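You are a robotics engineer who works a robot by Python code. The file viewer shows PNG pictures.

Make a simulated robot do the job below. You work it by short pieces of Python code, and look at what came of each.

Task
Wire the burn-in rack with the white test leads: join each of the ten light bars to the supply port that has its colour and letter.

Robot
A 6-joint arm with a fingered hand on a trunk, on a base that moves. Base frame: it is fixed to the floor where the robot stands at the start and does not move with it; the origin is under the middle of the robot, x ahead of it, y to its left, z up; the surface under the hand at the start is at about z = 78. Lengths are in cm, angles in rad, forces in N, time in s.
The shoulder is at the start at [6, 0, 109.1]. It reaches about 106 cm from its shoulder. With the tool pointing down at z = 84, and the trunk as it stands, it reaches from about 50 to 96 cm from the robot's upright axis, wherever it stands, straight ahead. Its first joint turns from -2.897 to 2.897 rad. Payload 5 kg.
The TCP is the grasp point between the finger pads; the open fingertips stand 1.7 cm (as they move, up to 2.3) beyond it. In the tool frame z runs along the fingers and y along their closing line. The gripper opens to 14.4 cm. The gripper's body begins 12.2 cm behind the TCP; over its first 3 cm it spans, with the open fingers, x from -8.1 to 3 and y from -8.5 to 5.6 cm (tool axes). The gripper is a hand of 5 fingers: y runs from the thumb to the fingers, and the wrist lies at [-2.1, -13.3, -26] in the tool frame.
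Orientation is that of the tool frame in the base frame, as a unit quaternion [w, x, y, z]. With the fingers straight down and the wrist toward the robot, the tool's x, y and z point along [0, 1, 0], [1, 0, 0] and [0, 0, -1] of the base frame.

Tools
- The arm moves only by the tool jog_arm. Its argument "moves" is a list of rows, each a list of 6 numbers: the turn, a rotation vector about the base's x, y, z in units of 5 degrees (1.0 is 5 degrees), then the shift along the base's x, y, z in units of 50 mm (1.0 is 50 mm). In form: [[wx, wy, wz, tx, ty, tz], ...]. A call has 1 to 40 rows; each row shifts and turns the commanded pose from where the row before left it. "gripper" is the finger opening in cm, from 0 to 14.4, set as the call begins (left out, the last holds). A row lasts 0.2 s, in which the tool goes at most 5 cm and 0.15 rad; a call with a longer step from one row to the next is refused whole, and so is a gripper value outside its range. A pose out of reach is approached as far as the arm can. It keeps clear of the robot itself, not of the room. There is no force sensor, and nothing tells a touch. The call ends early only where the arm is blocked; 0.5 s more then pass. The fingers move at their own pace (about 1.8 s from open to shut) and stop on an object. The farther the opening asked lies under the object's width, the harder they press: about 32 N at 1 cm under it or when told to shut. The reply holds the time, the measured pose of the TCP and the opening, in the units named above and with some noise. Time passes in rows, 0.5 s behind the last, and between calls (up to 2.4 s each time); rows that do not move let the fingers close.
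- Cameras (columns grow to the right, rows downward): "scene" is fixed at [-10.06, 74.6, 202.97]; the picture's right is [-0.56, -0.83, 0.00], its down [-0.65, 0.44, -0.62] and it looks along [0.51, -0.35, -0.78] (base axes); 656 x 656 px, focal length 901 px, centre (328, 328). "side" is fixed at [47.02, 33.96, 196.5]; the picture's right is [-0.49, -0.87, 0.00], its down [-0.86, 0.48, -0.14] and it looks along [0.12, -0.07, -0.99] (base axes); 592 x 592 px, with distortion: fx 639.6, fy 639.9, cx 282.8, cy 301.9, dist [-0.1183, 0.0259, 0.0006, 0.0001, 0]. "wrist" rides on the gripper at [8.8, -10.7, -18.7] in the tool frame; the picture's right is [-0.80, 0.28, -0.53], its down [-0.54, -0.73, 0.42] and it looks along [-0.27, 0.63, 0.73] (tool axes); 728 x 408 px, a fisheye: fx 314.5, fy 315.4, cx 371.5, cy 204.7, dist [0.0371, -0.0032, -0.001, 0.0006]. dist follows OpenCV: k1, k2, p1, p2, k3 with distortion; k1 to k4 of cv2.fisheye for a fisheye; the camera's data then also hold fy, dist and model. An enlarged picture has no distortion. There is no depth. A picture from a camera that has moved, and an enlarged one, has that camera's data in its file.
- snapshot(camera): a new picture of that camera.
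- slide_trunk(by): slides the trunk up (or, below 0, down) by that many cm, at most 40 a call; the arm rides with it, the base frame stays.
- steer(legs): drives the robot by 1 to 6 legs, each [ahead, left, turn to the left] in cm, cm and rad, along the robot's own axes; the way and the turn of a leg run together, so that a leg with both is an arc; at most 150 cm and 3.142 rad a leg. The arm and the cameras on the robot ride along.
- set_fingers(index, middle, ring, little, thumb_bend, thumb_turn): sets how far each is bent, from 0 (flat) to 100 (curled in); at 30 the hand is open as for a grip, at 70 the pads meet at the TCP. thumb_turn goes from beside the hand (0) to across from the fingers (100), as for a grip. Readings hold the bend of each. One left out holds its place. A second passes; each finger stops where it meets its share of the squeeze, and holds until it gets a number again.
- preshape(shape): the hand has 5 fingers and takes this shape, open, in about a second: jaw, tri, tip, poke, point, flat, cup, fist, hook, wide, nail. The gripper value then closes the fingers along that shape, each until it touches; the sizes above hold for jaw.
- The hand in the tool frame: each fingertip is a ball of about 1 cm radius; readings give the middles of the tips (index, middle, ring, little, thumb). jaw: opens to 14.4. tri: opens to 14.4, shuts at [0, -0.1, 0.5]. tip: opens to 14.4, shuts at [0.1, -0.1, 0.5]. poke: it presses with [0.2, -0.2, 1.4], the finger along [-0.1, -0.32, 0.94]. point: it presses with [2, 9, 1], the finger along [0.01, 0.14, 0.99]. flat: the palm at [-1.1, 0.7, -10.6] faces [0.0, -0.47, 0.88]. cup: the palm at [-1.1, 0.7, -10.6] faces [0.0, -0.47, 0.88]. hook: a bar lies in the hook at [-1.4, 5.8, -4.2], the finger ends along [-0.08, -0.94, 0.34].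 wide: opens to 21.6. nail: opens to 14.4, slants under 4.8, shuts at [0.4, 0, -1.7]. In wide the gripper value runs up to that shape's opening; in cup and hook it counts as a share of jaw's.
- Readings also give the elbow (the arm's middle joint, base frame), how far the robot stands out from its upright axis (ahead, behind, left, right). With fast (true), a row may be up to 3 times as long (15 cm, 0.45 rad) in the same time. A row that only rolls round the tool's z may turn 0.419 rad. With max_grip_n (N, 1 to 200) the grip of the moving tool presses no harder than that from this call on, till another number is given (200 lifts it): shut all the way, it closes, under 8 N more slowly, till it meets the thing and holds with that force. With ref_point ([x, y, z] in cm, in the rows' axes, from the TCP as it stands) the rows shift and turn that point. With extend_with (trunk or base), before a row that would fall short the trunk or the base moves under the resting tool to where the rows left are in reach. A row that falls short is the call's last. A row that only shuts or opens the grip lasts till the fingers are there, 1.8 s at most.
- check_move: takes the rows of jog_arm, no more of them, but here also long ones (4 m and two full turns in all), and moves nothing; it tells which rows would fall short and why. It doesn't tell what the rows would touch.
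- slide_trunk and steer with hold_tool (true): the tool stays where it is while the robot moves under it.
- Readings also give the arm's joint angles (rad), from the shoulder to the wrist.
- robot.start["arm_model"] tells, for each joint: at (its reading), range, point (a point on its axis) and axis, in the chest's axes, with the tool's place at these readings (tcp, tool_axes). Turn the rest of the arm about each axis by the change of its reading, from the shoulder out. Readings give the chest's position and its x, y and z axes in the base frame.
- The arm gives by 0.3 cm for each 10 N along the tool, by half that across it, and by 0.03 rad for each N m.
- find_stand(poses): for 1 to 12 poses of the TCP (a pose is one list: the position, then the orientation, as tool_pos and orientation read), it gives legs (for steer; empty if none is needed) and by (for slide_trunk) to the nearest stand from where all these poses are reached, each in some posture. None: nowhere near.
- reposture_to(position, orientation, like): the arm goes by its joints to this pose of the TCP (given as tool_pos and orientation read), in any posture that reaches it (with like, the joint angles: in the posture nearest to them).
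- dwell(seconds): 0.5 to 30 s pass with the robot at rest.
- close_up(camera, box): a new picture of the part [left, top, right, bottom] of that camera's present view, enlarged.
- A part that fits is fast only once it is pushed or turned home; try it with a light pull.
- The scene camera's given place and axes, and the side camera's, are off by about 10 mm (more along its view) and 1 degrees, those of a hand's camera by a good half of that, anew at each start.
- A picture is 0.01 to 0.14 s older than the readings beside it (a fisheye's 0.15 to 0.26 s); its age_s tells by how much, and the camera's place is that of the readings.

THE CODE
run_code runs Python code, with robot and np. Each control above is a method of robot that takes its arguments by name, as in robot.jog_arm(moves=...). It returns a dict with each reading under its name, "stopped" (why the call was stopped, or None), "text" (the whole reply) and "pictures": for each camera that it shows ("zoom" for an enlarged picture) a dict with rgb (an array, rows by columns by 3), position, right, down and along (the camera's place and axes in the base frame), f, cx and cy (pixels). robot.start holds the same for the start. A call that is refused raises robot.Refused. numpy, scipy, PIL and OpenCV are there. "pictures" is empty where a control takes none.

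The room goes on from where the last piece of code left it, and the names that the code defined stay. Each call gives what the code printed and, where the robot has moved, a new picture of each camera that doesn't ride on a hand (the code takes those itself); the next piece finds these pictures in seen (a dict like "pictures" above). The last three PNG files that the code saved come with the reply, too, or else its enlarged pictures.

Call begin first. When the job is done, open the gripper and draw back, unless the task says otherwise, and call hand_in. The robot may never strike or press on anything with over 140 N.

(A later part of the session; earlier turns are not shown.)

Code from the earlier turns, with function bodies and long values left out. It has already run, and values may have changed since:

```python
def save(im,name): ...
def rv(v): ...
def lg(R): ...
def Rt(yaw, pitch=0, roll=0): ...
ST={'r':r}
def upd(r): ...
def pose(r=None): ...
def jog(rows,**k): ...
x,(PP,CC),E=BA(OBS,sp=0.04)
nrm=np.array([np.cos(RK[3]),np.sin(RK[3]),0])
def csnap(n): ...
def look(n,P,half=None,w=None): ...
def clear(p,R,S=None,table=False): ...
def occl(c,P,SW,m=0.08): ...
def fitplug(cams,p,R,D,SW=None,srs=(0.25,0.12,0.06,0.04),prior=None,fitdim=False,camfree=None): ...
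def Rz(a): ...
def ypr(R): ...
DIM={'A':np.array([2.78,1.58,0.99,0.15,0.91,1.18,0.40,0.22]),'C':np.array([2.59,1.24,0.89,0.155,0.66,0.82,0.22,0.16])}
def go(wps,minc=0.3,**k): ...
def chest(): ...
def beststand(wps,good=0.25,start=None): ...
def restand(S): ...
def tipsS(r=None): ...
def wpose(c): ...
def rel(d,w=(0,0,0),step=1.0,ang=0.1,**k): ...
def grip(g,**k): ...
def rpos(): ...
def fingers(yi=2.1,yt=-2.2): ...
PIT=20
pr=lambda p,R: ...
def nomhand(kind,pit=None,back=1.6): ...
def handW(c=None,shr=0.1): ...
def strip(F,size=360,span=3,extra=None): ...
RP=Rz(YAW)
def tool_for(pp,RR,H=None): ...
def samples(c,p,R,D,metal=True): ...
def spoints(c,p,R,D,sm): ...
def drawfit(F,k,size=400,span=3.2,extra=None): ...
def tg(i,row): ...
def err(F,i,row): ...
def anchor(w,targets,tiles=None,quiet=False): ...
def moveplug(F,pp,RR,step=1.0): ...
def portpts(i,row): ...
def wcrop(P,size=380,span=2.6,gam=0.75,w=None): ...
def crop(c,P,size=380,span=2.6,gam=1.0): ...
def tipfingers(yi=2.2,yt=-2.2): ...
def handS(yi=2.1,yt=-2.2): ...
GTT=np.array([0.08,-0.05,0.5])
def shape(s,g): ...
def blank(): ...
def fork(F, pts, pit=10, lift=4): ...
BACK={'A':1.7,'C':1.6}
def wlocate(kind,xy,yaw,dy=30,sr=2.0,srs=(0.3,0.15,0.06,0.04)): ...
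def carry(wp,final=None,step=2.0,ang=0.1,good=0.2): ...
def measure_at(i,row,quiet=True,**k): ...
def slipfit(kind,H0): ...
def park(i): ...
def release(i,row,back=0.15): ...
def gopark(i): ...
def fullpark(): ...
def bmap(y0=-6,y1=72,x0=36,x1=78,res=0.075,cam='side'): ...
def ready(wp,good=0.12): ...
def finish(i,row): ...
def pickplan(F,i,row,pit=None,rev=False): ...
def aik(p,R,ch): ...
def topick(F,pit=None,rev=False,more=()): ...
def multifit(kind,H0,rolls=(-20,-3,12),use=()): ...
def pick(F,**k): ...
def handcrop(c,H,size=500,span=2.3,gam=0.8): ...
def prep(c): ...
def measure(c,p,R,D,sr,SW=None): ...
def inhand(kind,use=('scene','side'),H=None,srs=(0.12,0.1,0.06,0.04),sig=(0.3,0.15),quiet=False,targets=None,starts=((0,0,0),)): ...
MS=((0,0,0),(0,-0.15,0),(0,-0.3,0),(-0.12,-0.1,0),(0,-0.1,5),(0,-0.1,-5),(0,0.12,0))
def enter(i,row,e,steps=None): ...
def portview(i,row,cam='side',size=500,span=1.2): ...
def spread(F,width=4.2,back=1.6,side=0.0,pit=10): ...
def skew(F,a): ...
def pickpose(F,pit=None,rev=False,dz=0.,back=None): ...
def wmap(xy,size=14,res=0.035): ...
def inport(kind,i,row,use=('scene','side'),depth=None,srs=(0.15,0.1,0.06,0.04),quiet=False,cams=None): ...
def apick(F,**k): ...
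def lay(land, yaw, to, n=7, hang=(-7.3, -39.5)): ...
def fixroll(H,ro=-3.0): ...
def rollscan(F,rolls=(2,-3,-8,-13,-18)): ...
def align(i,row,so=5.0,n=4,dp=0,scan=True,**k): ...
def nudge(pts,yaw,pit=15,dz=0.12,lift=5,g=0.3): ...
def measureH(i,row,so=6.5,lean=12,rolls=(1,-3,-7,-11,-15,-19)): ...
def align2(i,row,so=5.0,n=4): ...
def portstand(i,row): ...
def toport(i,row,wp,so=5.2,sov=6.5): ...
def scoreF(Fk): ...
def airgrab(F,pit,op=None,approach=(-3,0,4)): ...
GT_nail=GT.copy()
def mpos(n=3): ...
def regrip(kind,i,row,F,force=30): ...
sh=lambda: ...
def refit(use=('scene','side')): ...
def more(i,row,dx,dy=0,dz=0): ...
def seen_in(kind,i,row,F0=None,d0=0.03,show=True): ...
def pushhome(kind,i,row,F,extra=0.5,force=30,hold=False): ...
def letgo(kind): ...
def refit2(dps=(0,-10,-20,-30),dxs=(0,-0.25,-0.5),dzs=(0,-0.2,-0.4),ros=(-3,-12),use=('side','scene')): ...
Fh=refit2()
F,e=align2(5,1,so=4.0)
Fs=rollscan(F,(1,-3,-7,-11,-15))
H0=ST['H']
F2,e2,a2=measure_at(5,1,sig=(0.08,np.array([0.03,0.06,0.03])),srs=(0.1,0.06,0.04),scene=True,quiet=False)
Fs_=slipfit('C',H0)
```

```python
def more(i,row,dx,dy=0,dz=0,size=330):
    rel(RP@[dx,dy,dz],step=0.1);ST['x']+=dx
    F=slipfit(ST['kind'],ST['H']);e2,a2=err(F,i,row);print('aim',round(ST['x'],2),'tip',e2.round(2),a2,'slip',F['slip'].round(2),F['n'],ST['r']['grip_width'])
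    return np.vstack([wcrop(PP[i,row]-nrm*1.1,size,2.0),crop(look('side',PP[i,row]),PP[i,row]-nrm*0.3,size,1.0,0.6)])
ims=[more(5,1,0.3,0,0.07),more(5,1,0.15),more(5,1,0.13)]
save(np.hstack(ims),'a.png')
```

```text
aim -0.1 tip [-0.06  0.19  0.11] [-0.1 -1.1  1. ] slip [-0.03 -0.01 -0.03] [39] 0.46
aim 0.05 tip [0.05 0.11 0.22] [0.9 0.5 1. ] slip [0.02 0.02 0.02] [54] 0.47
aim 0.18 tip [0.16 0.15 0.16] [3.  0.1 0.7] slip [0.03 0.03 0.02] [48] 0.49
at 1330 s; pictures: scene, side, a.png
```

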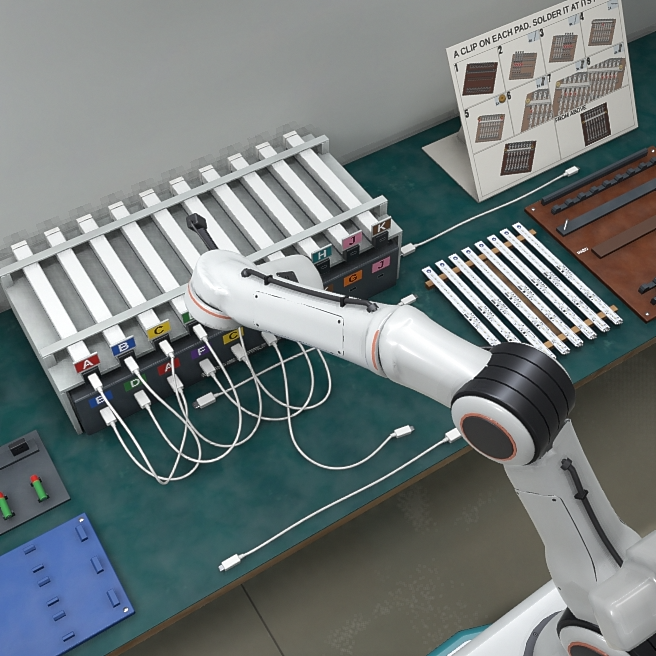

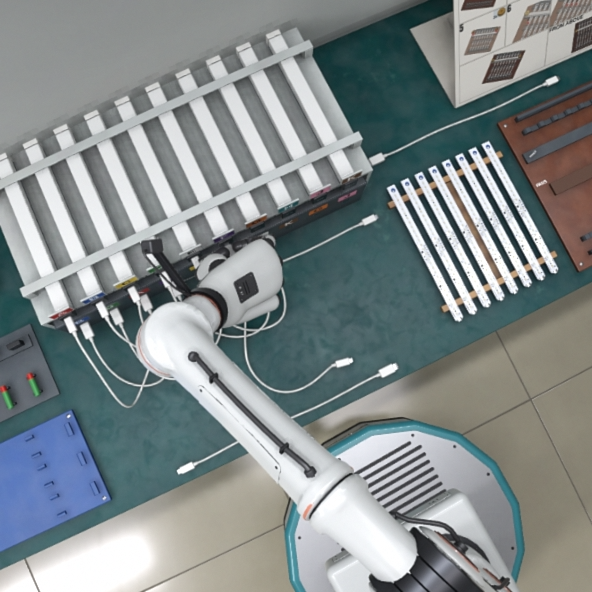

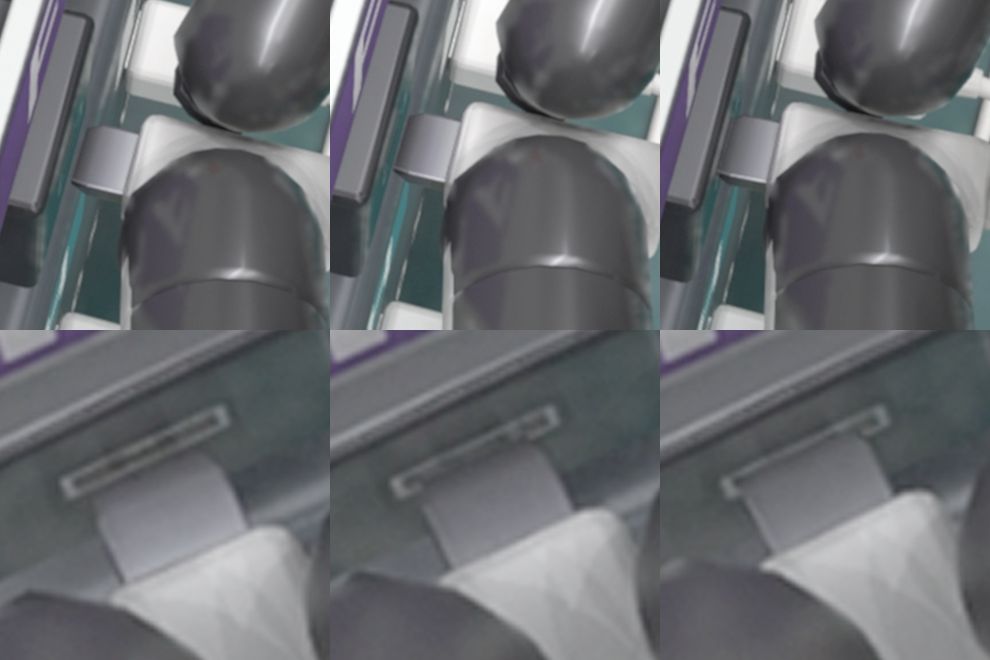

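```python
ims=[more(5,1,0.15),more(5,1,0.15,0,0.02),more(5,1,0.15,0,0.02)]
save(np.hstack(ims),'a.png')
```

```text
aim 0.33 tip [0.07 0.12 0.11] [ 1.3 -0.7  0.6] slip [ 0.08 -0.    0.06] [52] 0.48
aim 0.48 tip [0.06 0.11 0.12] [ 2.6 -1.2 -0.6] slip [ 0.11 -0.01  0.08] [47] 0.44
aim 0.63 tip [0.31 0.09 0.08] [ 2.1 -3.7  0.5] slip [0.18 0.02 0.04] [37] 0.42
at 1333 s; pictures: scene, side, a.png
```

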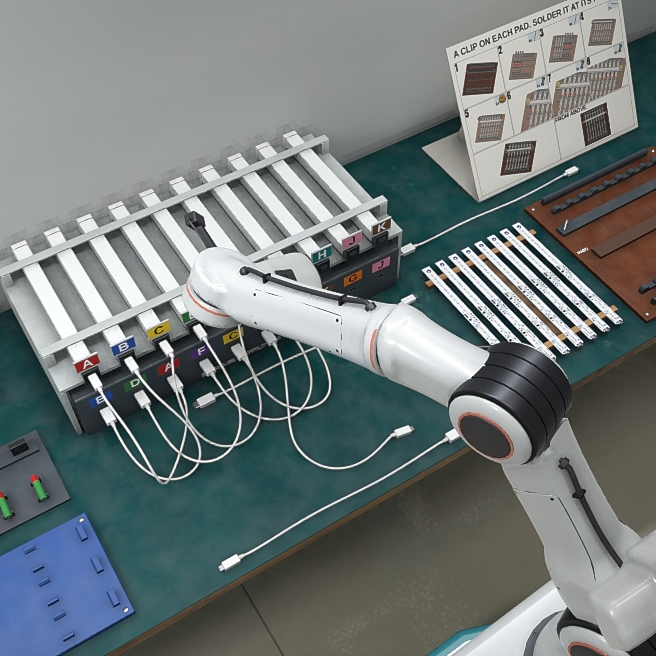

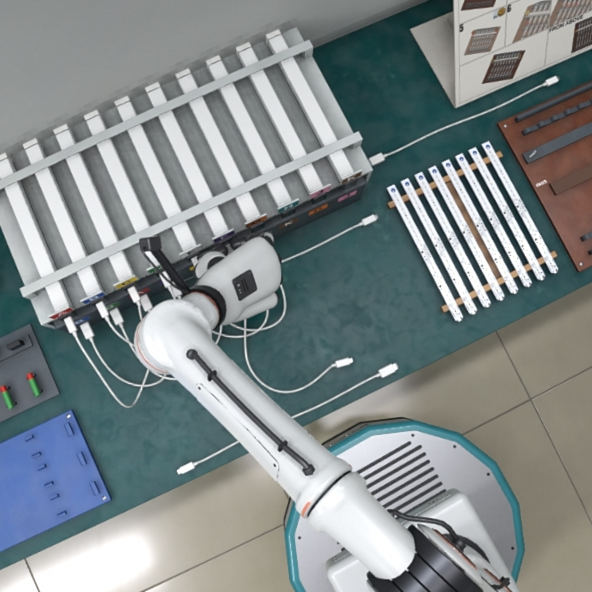

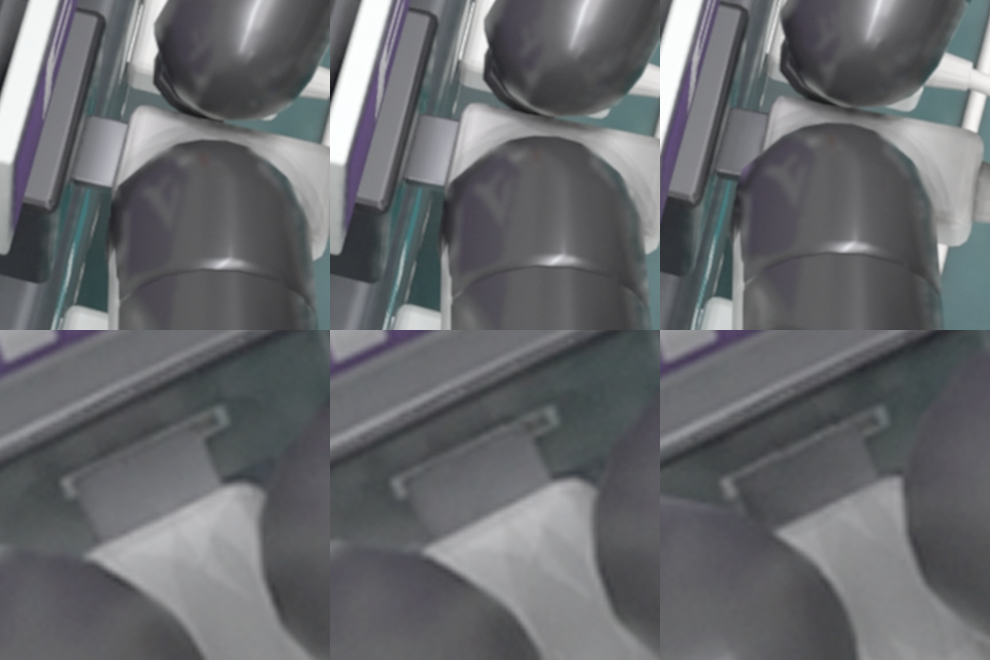

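```python
ims=[more(5,1,0.0,-0.07,-0.03),more(5,1,0.14,-0.02,0)]
save(np.hstack(ims),'a.png')
```

```text
aim 0.63 tip [0.63 0.15 0.09] [ 4.9 -2.3  0.3] slip [-0.15 -0.    0.01] [18] 0.22
aim 0.77 tip [ 0.55  0.15 -0.14] [ 2.  -7.8  0.4] slip [-0.16 -0.    0.03] [14] 0.01
at 1334 s; pictures: scene, side, a.png
```

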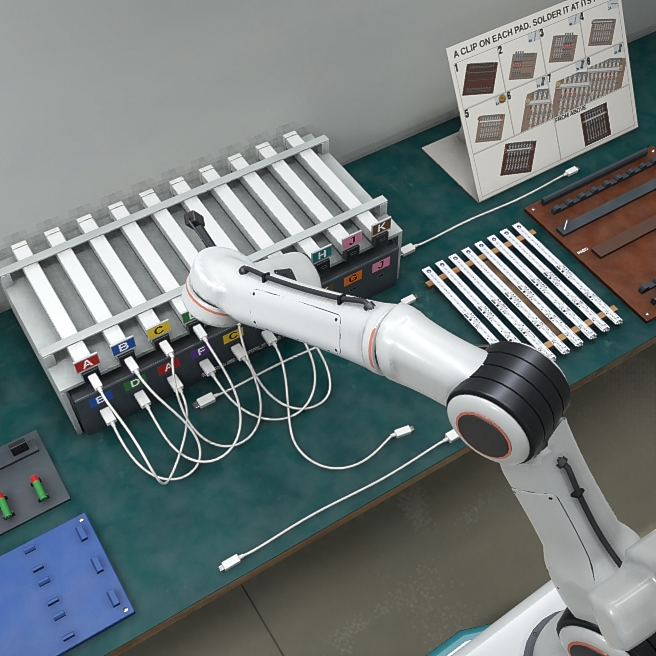

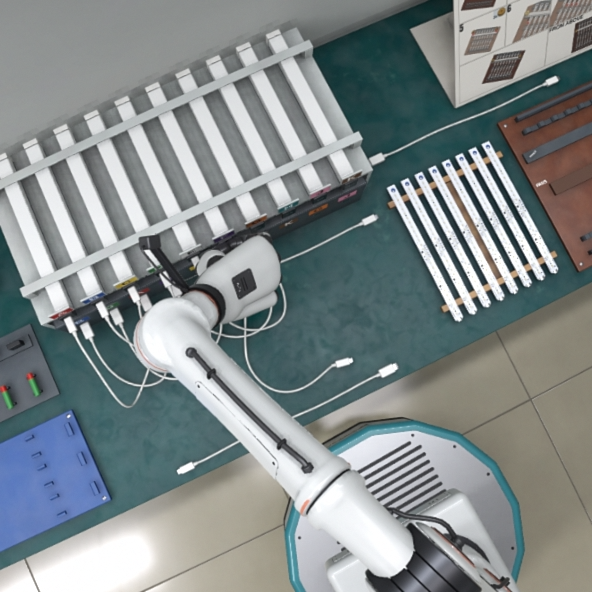

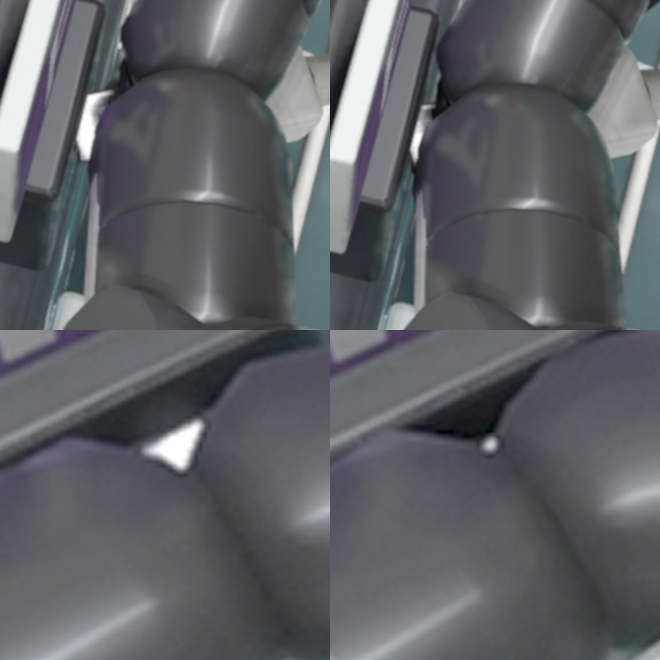

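```python
rel(-nrm*0.4+[0,0,0.6],step=0.2);rel(-nrm*1.2+[0,0,1.2],step=0.4);rel(-nrm*3+[0,0,2],step=1.0)
im=wcrop(PP[5,1]-nrm*1.1,400,3)
gopark(5);P=PP[5,1]
save(np.hstack([im,crop(look('side',P),P-nrm*1,400,3,0.7),crop(look('scene',P),P-nrm*1,400,3,0.7)]),'a.png')
```

```text
at 1341 s; pictures: scene, side, a.png
```

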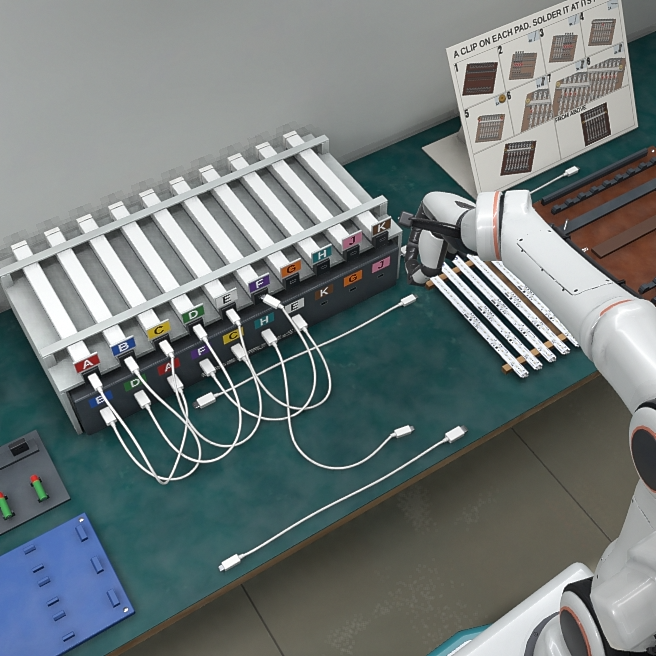

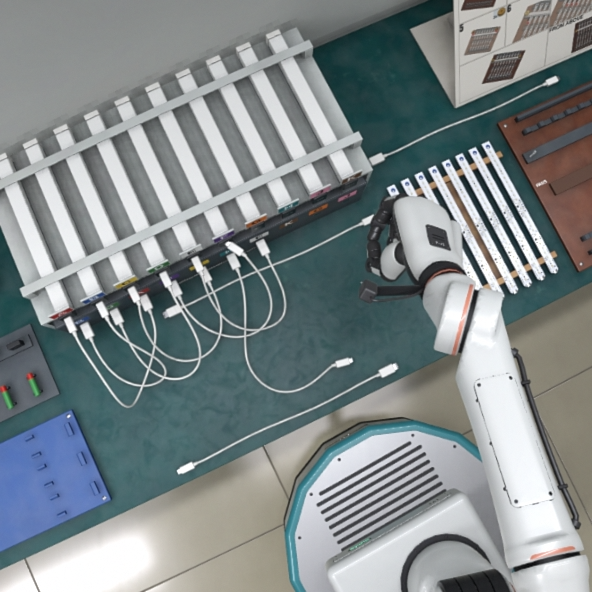

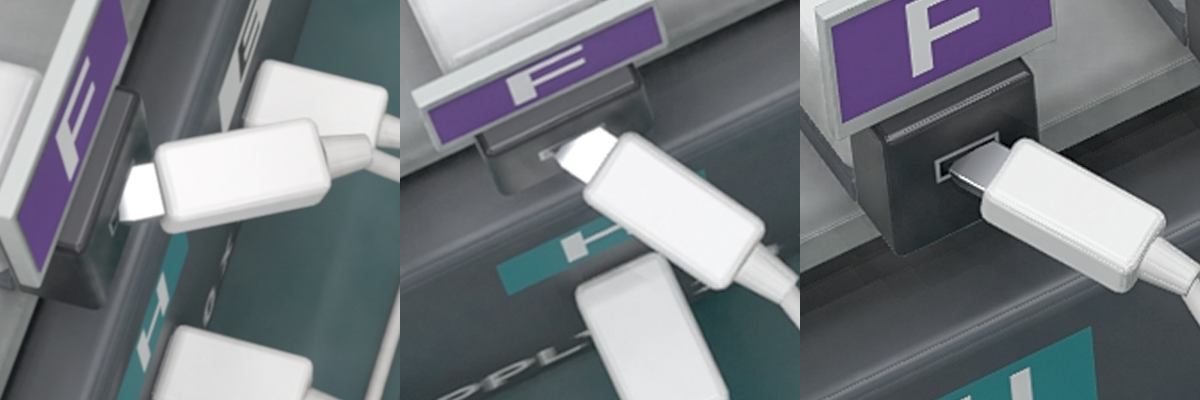

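```python
def wedged(kind,i,row,yws=(15,25,35),ps=(0,10,20)):
    P=PP[i,row];cams=[look(n,P-nrm*1.2) for n in('scene','side')];D=DIM[kind];out=[]
    for yw in yws:
        for pt_ in ps:
            for dd in(0.0,0.2):
                R=RP@Rz(yw)@rv([0,-np.radians(pt_),0]);p=P-R[:,0]*(D[4]-dd)
                F=fitplug(cams,p,R,D,srs=(0.25,0.15,0.1,0.06,0.04),camfree=[0.01]*2,prior=lambda pp,RR:np.r_[(pp-p)/0.3,lg(R.T@RR)/0.25]);F['score']=scoreF(F);out.append(F)
    F=max(out,key=lambda k:k['score']);F['kind']=kind;print(err(F,i,row),F['n'],F['nt'],round(F['score']));return F
Fw0=wedged('C',5,1);save(strip(Fw0,400,3,portpts(5,1)),'a.png')
shape('tip',2.8)
Gq=Fw0['p']-Fw0['R'][:,0]*1.7
for pit in (20,28,35,42):
    print(pit,[(yw,clear(Gq-Rt(yw,pit)@GTT,Rt(yw,pit))[0]) for yw in (0,8,14,20,25)])
```

```text
(array([ 0.107,  0.052, -0.007]), array([31.4, 12.7, -4.4])) [115, 102] [118, 106] 200
20 [(0, 0.69), (8, 0.39), (14, 0.16), (20, -0.22), (25, -0.52)]
28 [(0, 0.68), (8, 0.39), (14, 0.17), (20, -0.04), (25, -0.32)]
35 [(0, 0.68), (8, 0.38), (14, 0.16), (20, -0.04), (25, -0.21)]
42 [(0, 0.68), (8, 0.38), (14, 0.16), (20, -0.05), (25, -0.21)]
at 1345 s; pictures: scene, side, a.png
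```

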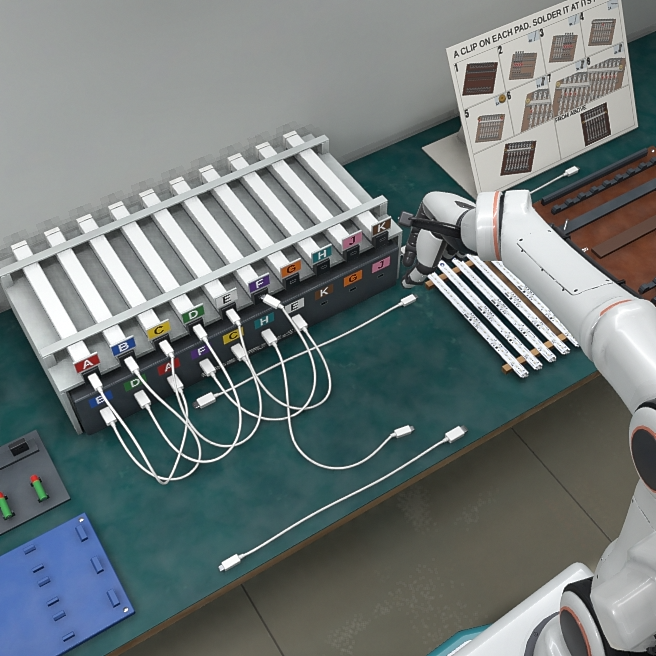

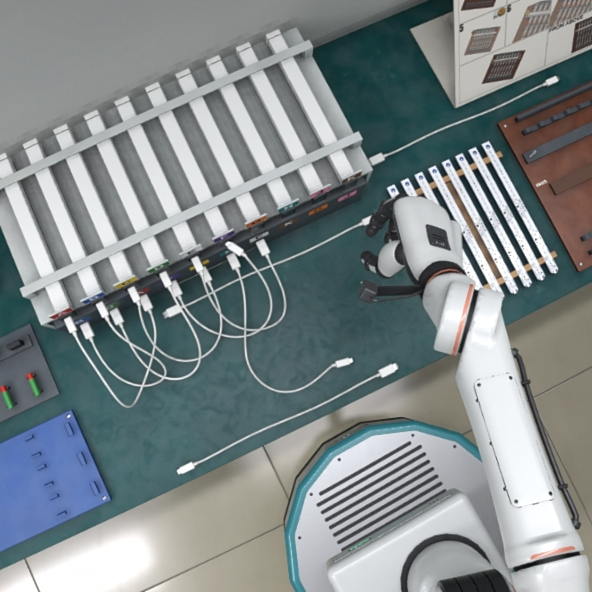

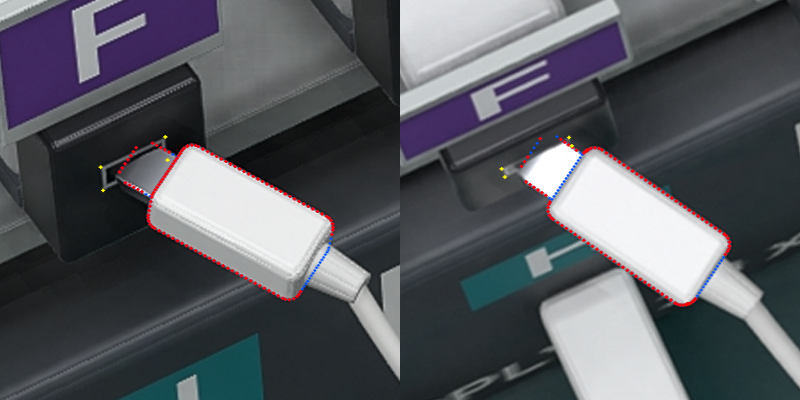

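```python
def astride(Fw0,yw,pit,back=1.8,op=2.5):
    kind=Fw0['kind'];D=DIM[kind];Ri=Rt(yw,pit);Gq=Fw0['p']-Fw0['R'][:,0]*back;t=Gq-Ri@GTT
    wp=[(t+[0,0,5]-nrm*7,Ri),(t+[0,0,2.5]-nrm*1.0,Ri)]
    S=beststand(wp+[(t,Ri)],start=pose())
    if S[2]<0.15 and S[1]>S[2]+0.03: print('restand',S);restand(S[0])
    go(wp[:1]);shape('tip',op);print('clear',clear(t,Ri));go(wp[1:],step=1.5);go([(t-nrm*0.1,Ri)],step=0.6,minc=-0.1);upd(robot.dwell(seconds=0.5))
    w=csnap('wrist');c=look('wrist',Gq,w=w);pt,Rt_=wpose(c);F=Fw0
    Fw=fitplug([c],F['p'],F['R'],D,SW=handW(c),prior=lambda p,R:np.r_[(p[2]-F['p'][2])/0.03,(p-F['p'])/0.12,lg(F['R'].T@R)/0.02],srs=(0.2,0.1,0.05))
    ft=np.array(ST['r']['fingertips']);mid=(ft[0]+ft[4])/2+[0,0.075,0];mid[[0,2]]=GTT[[0,2]]
    d=Fw['p']-Fw['R'][:,0]*back-(pt+Rt_@mid);d[2]=Gq[2]-((pt[2]+mpos()[2]*3)/4+(Rt_@mid)[2])
    print('shift',(RP.T@d).round(2),Fw['n'],Fw['nt'],Fw['p']-F['p']);return Fw,d,pt,Rt_
Fw,d,pt,Rt_=astride(Fw0,18,33)
P=PP[5,1];save(np.hstack([drawfit(Fw,0,400,3),crop(look('side',P),P-nrm*1,400,3,0.7),crop(look('scene',P),P-nrm*1,400,3,0.7)]),'a.png')
```

```text
clear (0.11, 0)
shift [0.15 0.1  0.1 ] [97] [99] [0.046 0.096 0.014]
at 1354 s; pictures: scene, side, a.png
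```

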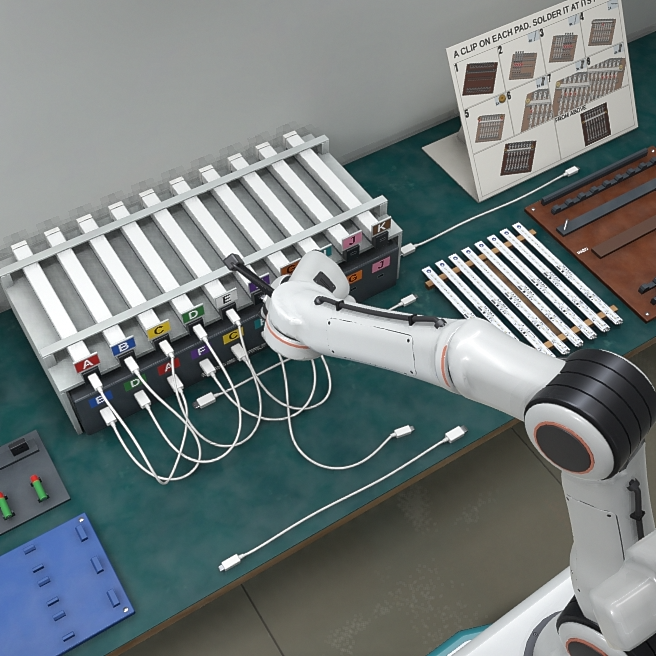

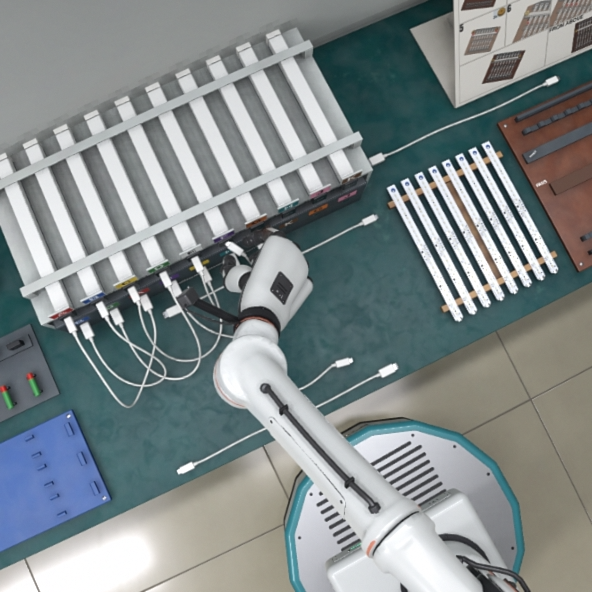

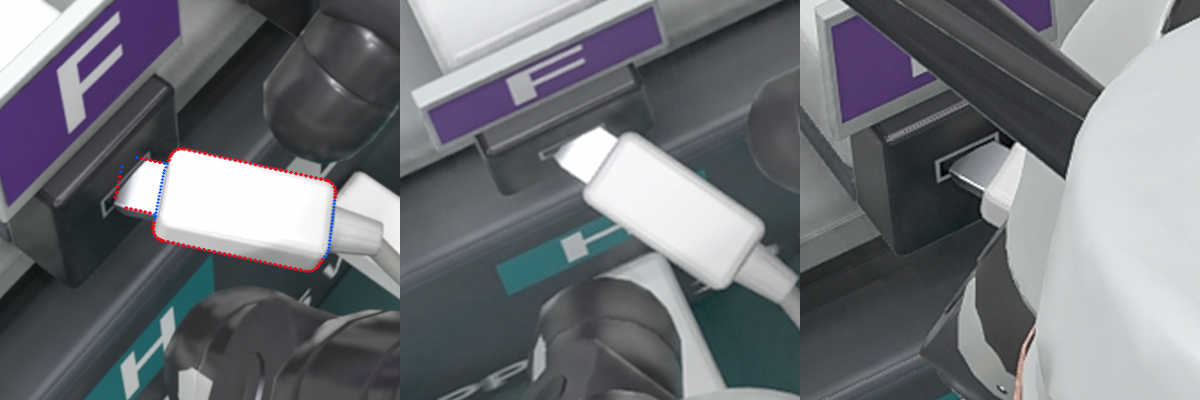

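```python
d2=d+Fw['R'][:,0]*0.08-[0,0,0.1];rel(d2,step=0.2)
r=grip(0,max_grip_n=10);r=jog([[0.]*6]*2);print(r['grip_width'])
r=grip(0,max_grip_n=30);r=jog([[0.]*6]*2);print(r['grip_width'])
assert r['grip_width']>0.5
hp,hR=Rt_.T@(Fw['p']-(pt+d2)),Rt_.T@Fw['R'];R2=hR@Rz(-7);ST['H']=(hp-hR[:,0]*1.7+R2[:,0]*1.7,R2);ST['kind']='C'
im=wcrop(P-nrm*1.1,400,3)
rel(-Fw['R'][:,0]*1.0,step=0.3);rel(-nrm*3,step=0.8)
GT=GTT.copy()
carry([(PP[5,1]-6.5*nrm+[0,-2.5,0.9],RP@rv([0,-np.radians(14),0]))],step=1,ang=0.08)
F,e,a=measure_at(5,1,starts=MS,sig=(0.2,np.array([0.12,0.12,0.12])),scene=True)
Fs=rollscan(F,(5,1,-3,-7,-11,-15));Fb=max(Fs,key=lambda k:k['score']);print([round(k['score']) for k in Fs],Fb['H'][0],ypr(Rt(0,PIT)@Fb['H'][1]),Fb['n'])
save(np.hstack([im,strip(Fb,400,2.3)]),'a.png')
```

```text
1.11
0.99
tip [-5.754 -2.345  0.918] [ 3.8 12.8  1. ] in hand [ 1.729 -0.145  1.089] [ 6.8 -1.1  0.3] anch 4 [63, 73] [69, 78] sd [0.006 0.014 0.029]
[104, 112, 108, 94, 86, 79] [ 1.732 -0.15   1.078] [ 7.  -0.7  1. ] [63, 72]
at 1363 s; pictures: scene, side, a.png
```

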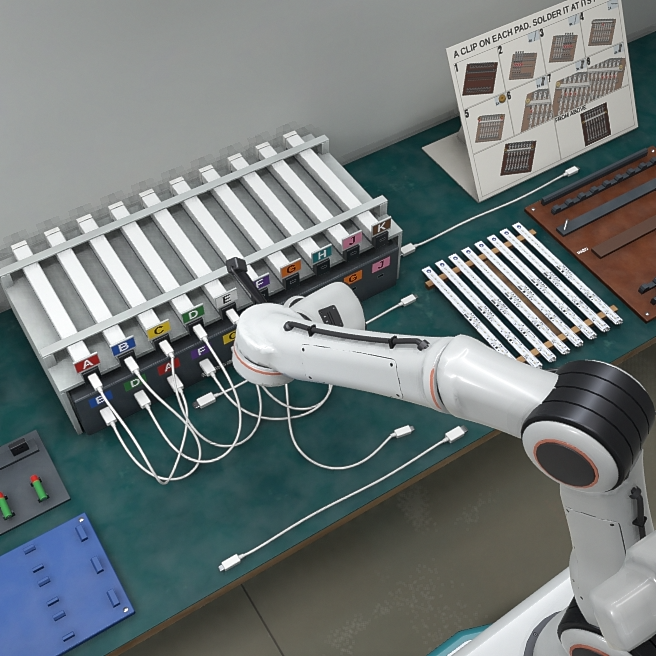

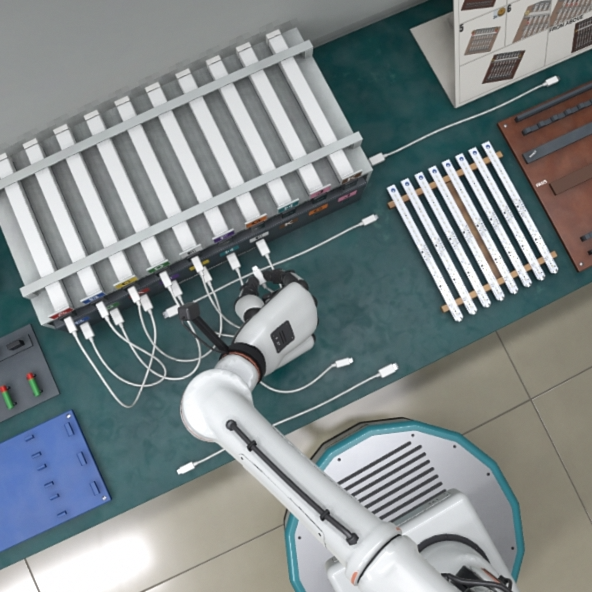

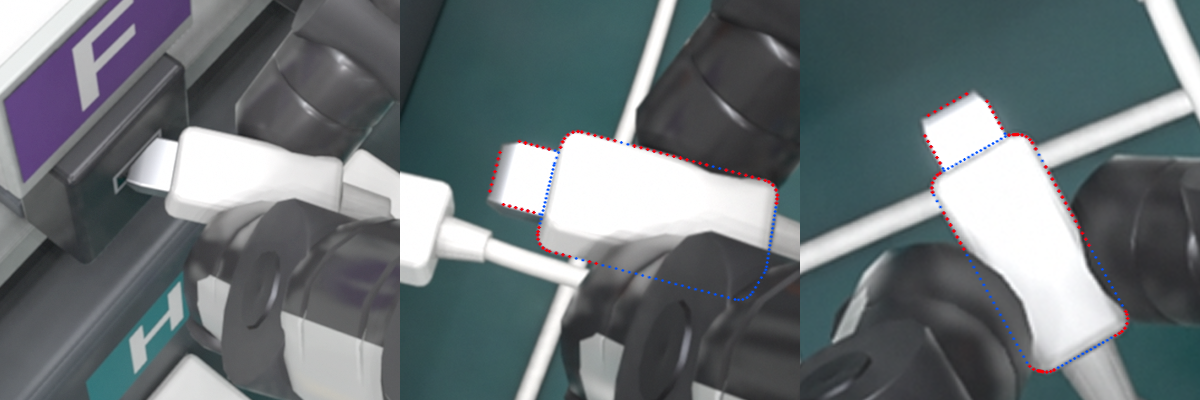

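```python
ST['H']=Fb['H'];F,e=align2(5,1,so=5.2)
rel(RP@np.array([-0.3-e[0],-e[1]*0.8,-e[2]*0.8+0.03]),step=0.7);upd(robot.dwell(seconds=0.5));ST['x']=-0.3;p0=mpos()
ims=[]
for dx in (0.3,0.2,0.2):
    ims.append(more(5,1,dx,size=280));print((RP.T@(mpos()-p0)-[0.3,0,0]).round(2))
save(np.hstack(ims),'a.png')
```

```text
tip [-4.58  -0.007  0.013] [0.6 1.3 0.2] in hand [ 1.755 -0.167  1.027] [7.4 0.7 1. ] anch 3 [64, 66] [70, 73] sd [0.004 0.01  0.02 ]
aim 0.0 tip [-0.09 -0.04  0.32] [-2.7  7.7  1.3] slip [-0.06  0.01  0.04] [33] 1.0
[-0.06  0.12  0.05]
aim 0.2 tip [ 0.01 -0.21  0.13] [-2.8  7.   1.1] slip [-0.03  0.01  0.04] [33] 1.0
[ 0.03 -0.03 -0.07]
aim 0.4 tip [ 0.13 -0.14  0.12] [-2.2  6.7  1.2] slip [0.07 0.04 0.06] [33] 1.0
[ 0.2   0.04 -0.01]
at 1369 s; pictures: scene, side, a.png
```

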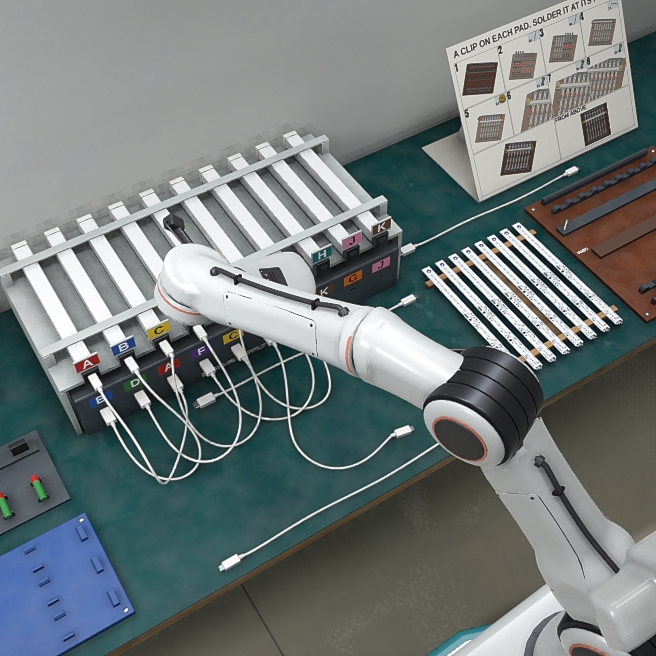

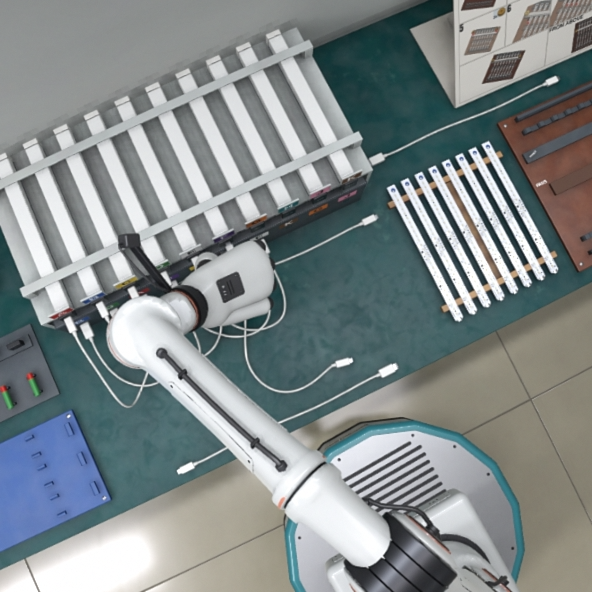

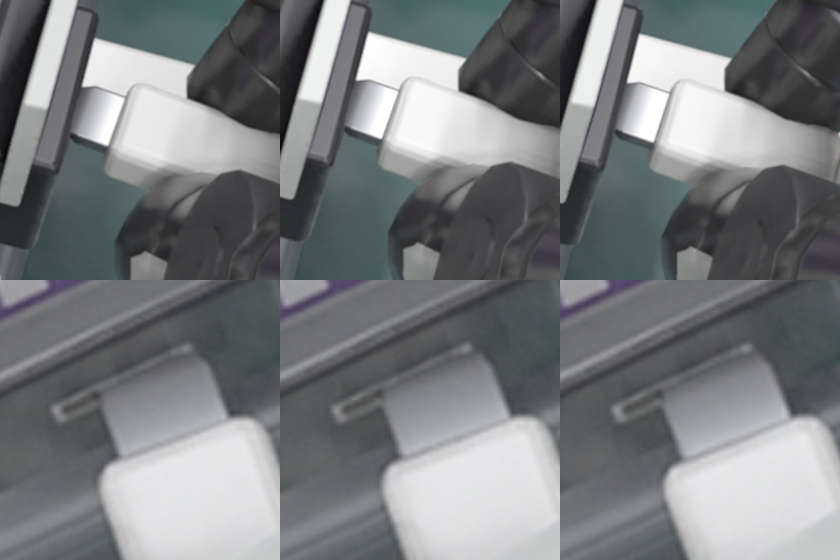

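```python
ims=[more(5,1,-0.6,size=330),more(5,1,0,0.2,0,size=330)]
F2,e2,a2=measure_at(5,1,sig=(0.08,np.array([0.02,0.05,0.05])),srs=(0.15,0.1,0.06,0.04))
save(np.hstack(ims+[np.vstack([drawfit(F2,k,330,2.2,portpts(5,1)) for k in range(2)])]),'a.png')
```

```text
aim -0.2 tip [-0.21 -0.29 -0.28] [-4.8 -1.5 -2.3] slip [-0.01  0.09  0.22] [39] 1.0
aim -0.2 tip [-0.18  0.09  0.17] [-1.1  7.8  0.3] slip [-0.02  0.01  0.06] [34] 1.0
tip [-0.144 -0.016 -0.002] [-3.6  2.5  0.4] in hand [ 1.808 -0.044  1.024] [3.3 1.7 1.2] anch 0 [54, 65] [61, 67] sd [0.006 0.023 0.047]
at 1372 s; pictures: scene, side, a.png
```

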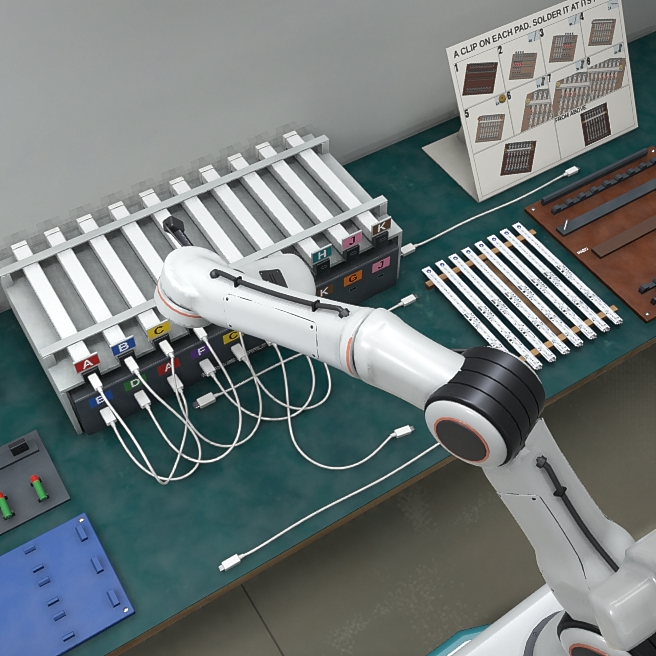

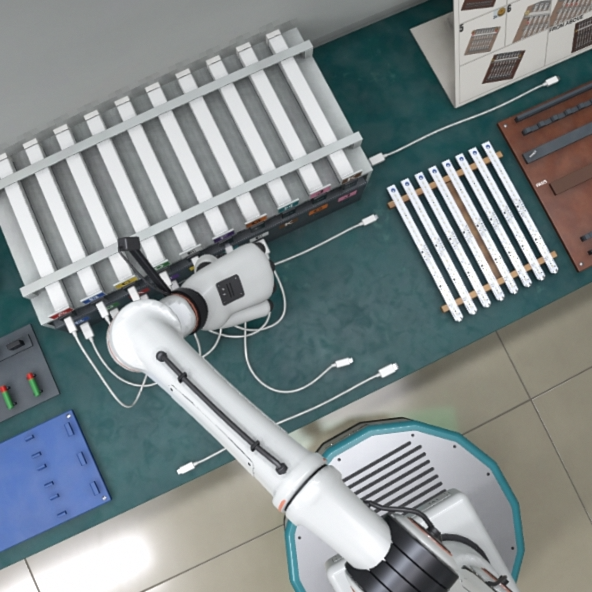

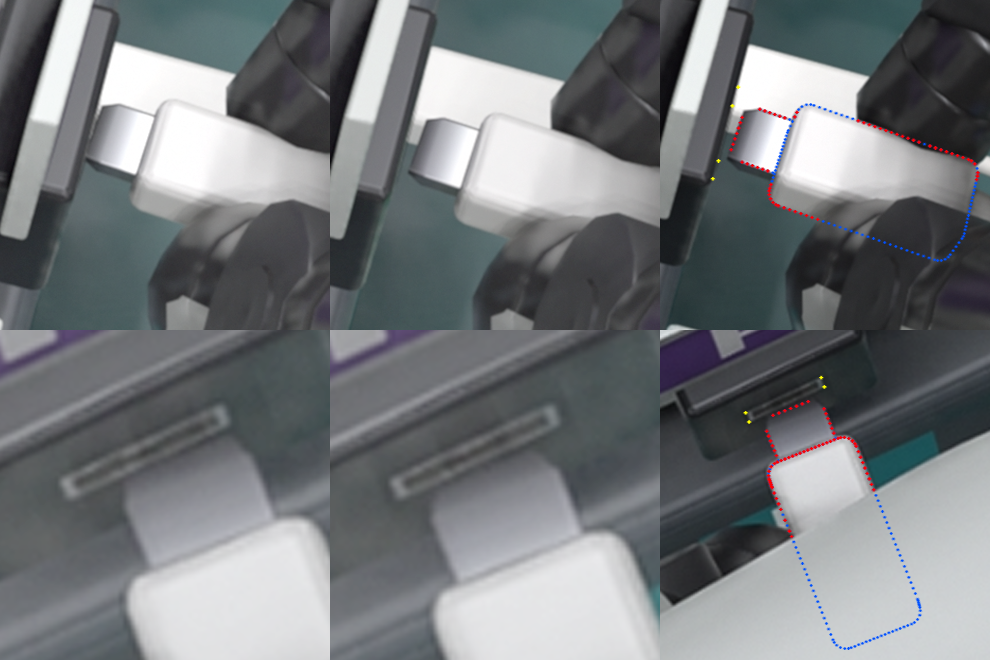

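```python
ST['H']=F2['H'];moveplug(F2,PP[5,1]-nrm*(0.66+0.25)+RP@[0,0.02,0],RP,step=0.3)
F2,e2,a2=measure_at(5,1,sig=(0.05,np.array([0.02,0.03,0.05])),srs=(0.15,0.1,0.06,0.04));ST['H']=F2['H']
rel(RP@[0,0.02-e2[1],0]);ST['x']=e2[0];p0=mpos();x0=e2[0]
ims=[]
for dx in (-e2[0],0.2,0.2):
    ims.append(more(5,1,dx,size=280));print((RP.T@(mpos()-p0)+[x0,0,0]).round(2))
save(np.hstack(ims),'a.png')
```

```text
tip [-0.25  -0.01   0.163] [-0.5 -0.3 -0.8] in hand [ 1.807 -0.042  1.037] [2.7 1.4 0.8] anch 0 [54, 47] [61, 52] sd [0.006 0.021 0.04 ]
aim 0.0 tip [-0.16  0.17  0.33] [ 0.1  3.5 -1. ] slip [ 0.02 -0.1  -0.1 ] [35] 0.97
[-0.05 -0.   -0.07]
aim 0.2 tip [0.1  0.26 0.23] [ 0.7  2.4 -0.6] slip [ 0.05 -0.06 -0.05] [35] 0.97
[ 0.15  0.09 -0.09]
aim 0.4 tip [0.1  0.21 0.4 ] [ 3.4  7.5 -0.8] slip [ 0.08 -0.08 -0.07] [31] 0.97
[ 0.28 -0.03 -0.12]
at 1375 s; pictures: scene, side, a.png
```

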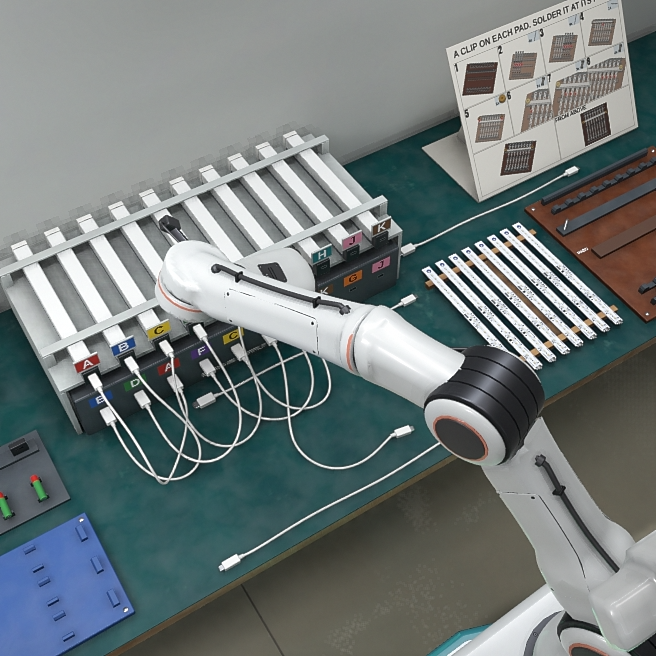

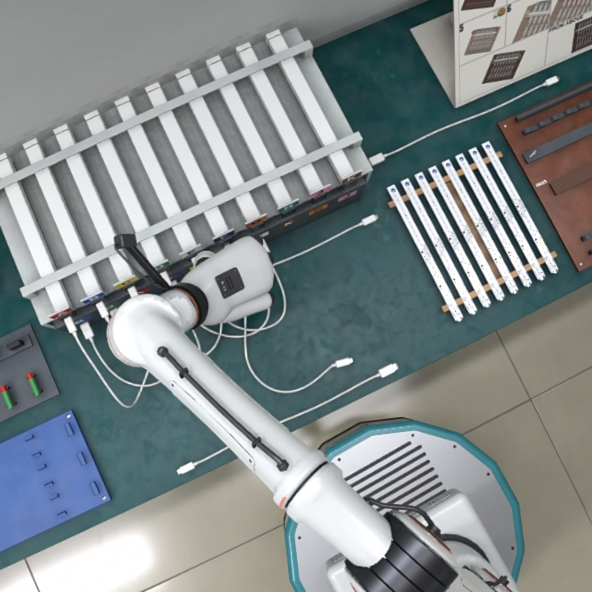

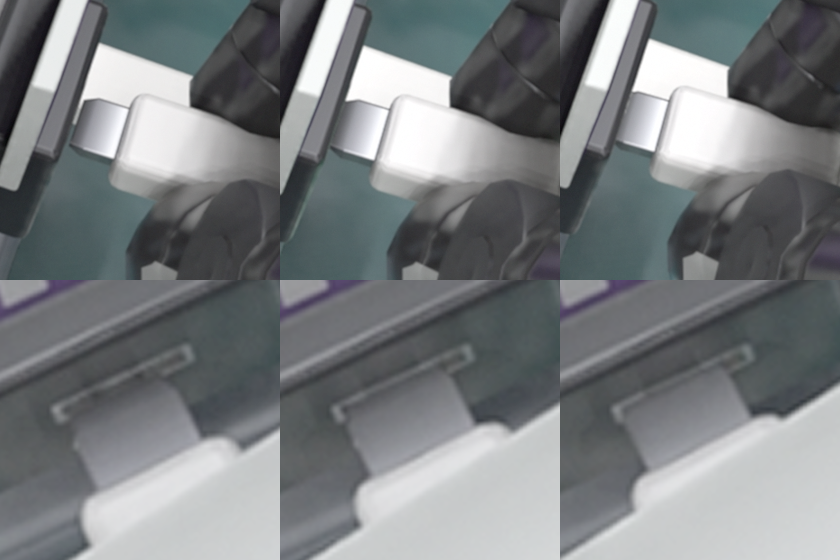

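```python
rel(RP@[0,-0.06,0.02]);x=ST['x'];log=[]
for tgt in (0.6,0.8,1.0,1.2):
    rel(nrm*(tgt-x),step=0.1);x=tgt;m=float((mpos()-p0)@nrm+x0);log.append((x,round(m,2)))
    if x-m>0.55: break
print(log);ims=[seen_in('C',5,1,d0=0.2)]
save(np.hstack(ims),'a.png')
```

```text
[(0.6, 0.33), (0.8, 0.48), (1.0, 0.96), (1.2, 1.02)]
  plug [ 0.131 -0.026  0.008] [-14.8   0.3  -0.3] [33, 9] w 0.89
at 1379 s; pictures: scene, side, a.png
```

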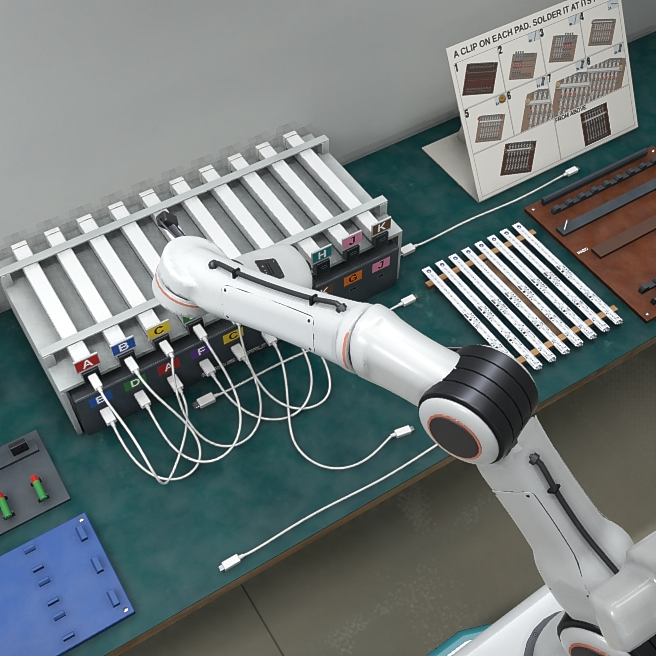

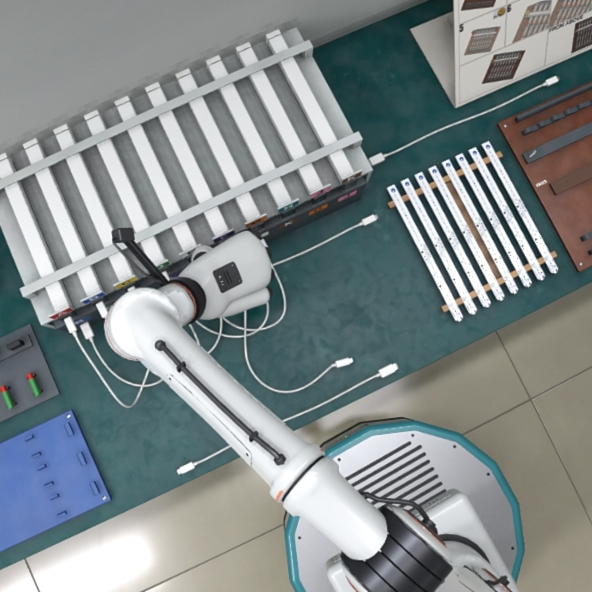

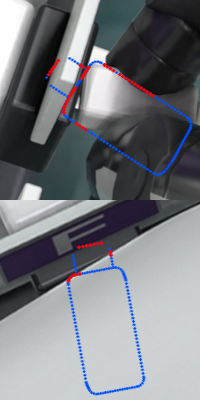

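```python
rel(nrm*0.2,step=0.1);x+=0.2;m=float((mpos()-p0)@nrm+x0);print(x,m)
rel(-nrm*max(0,x-m-0.1),step=0.15);letgo('C');GT=GT_nail.copy()
gopark(5);F=inport('C',5,1);save(strip(F,350,3,portpts(5,1)),'a.png')
```

```text
1.4 1.0076203614532164
port 5 1 front [-0.037 -0.009  0.011] [ 4.6 -0.9  0.6] [101, 94] [101, 94]
at 1386 s; pictures: scene, side, a.png
```

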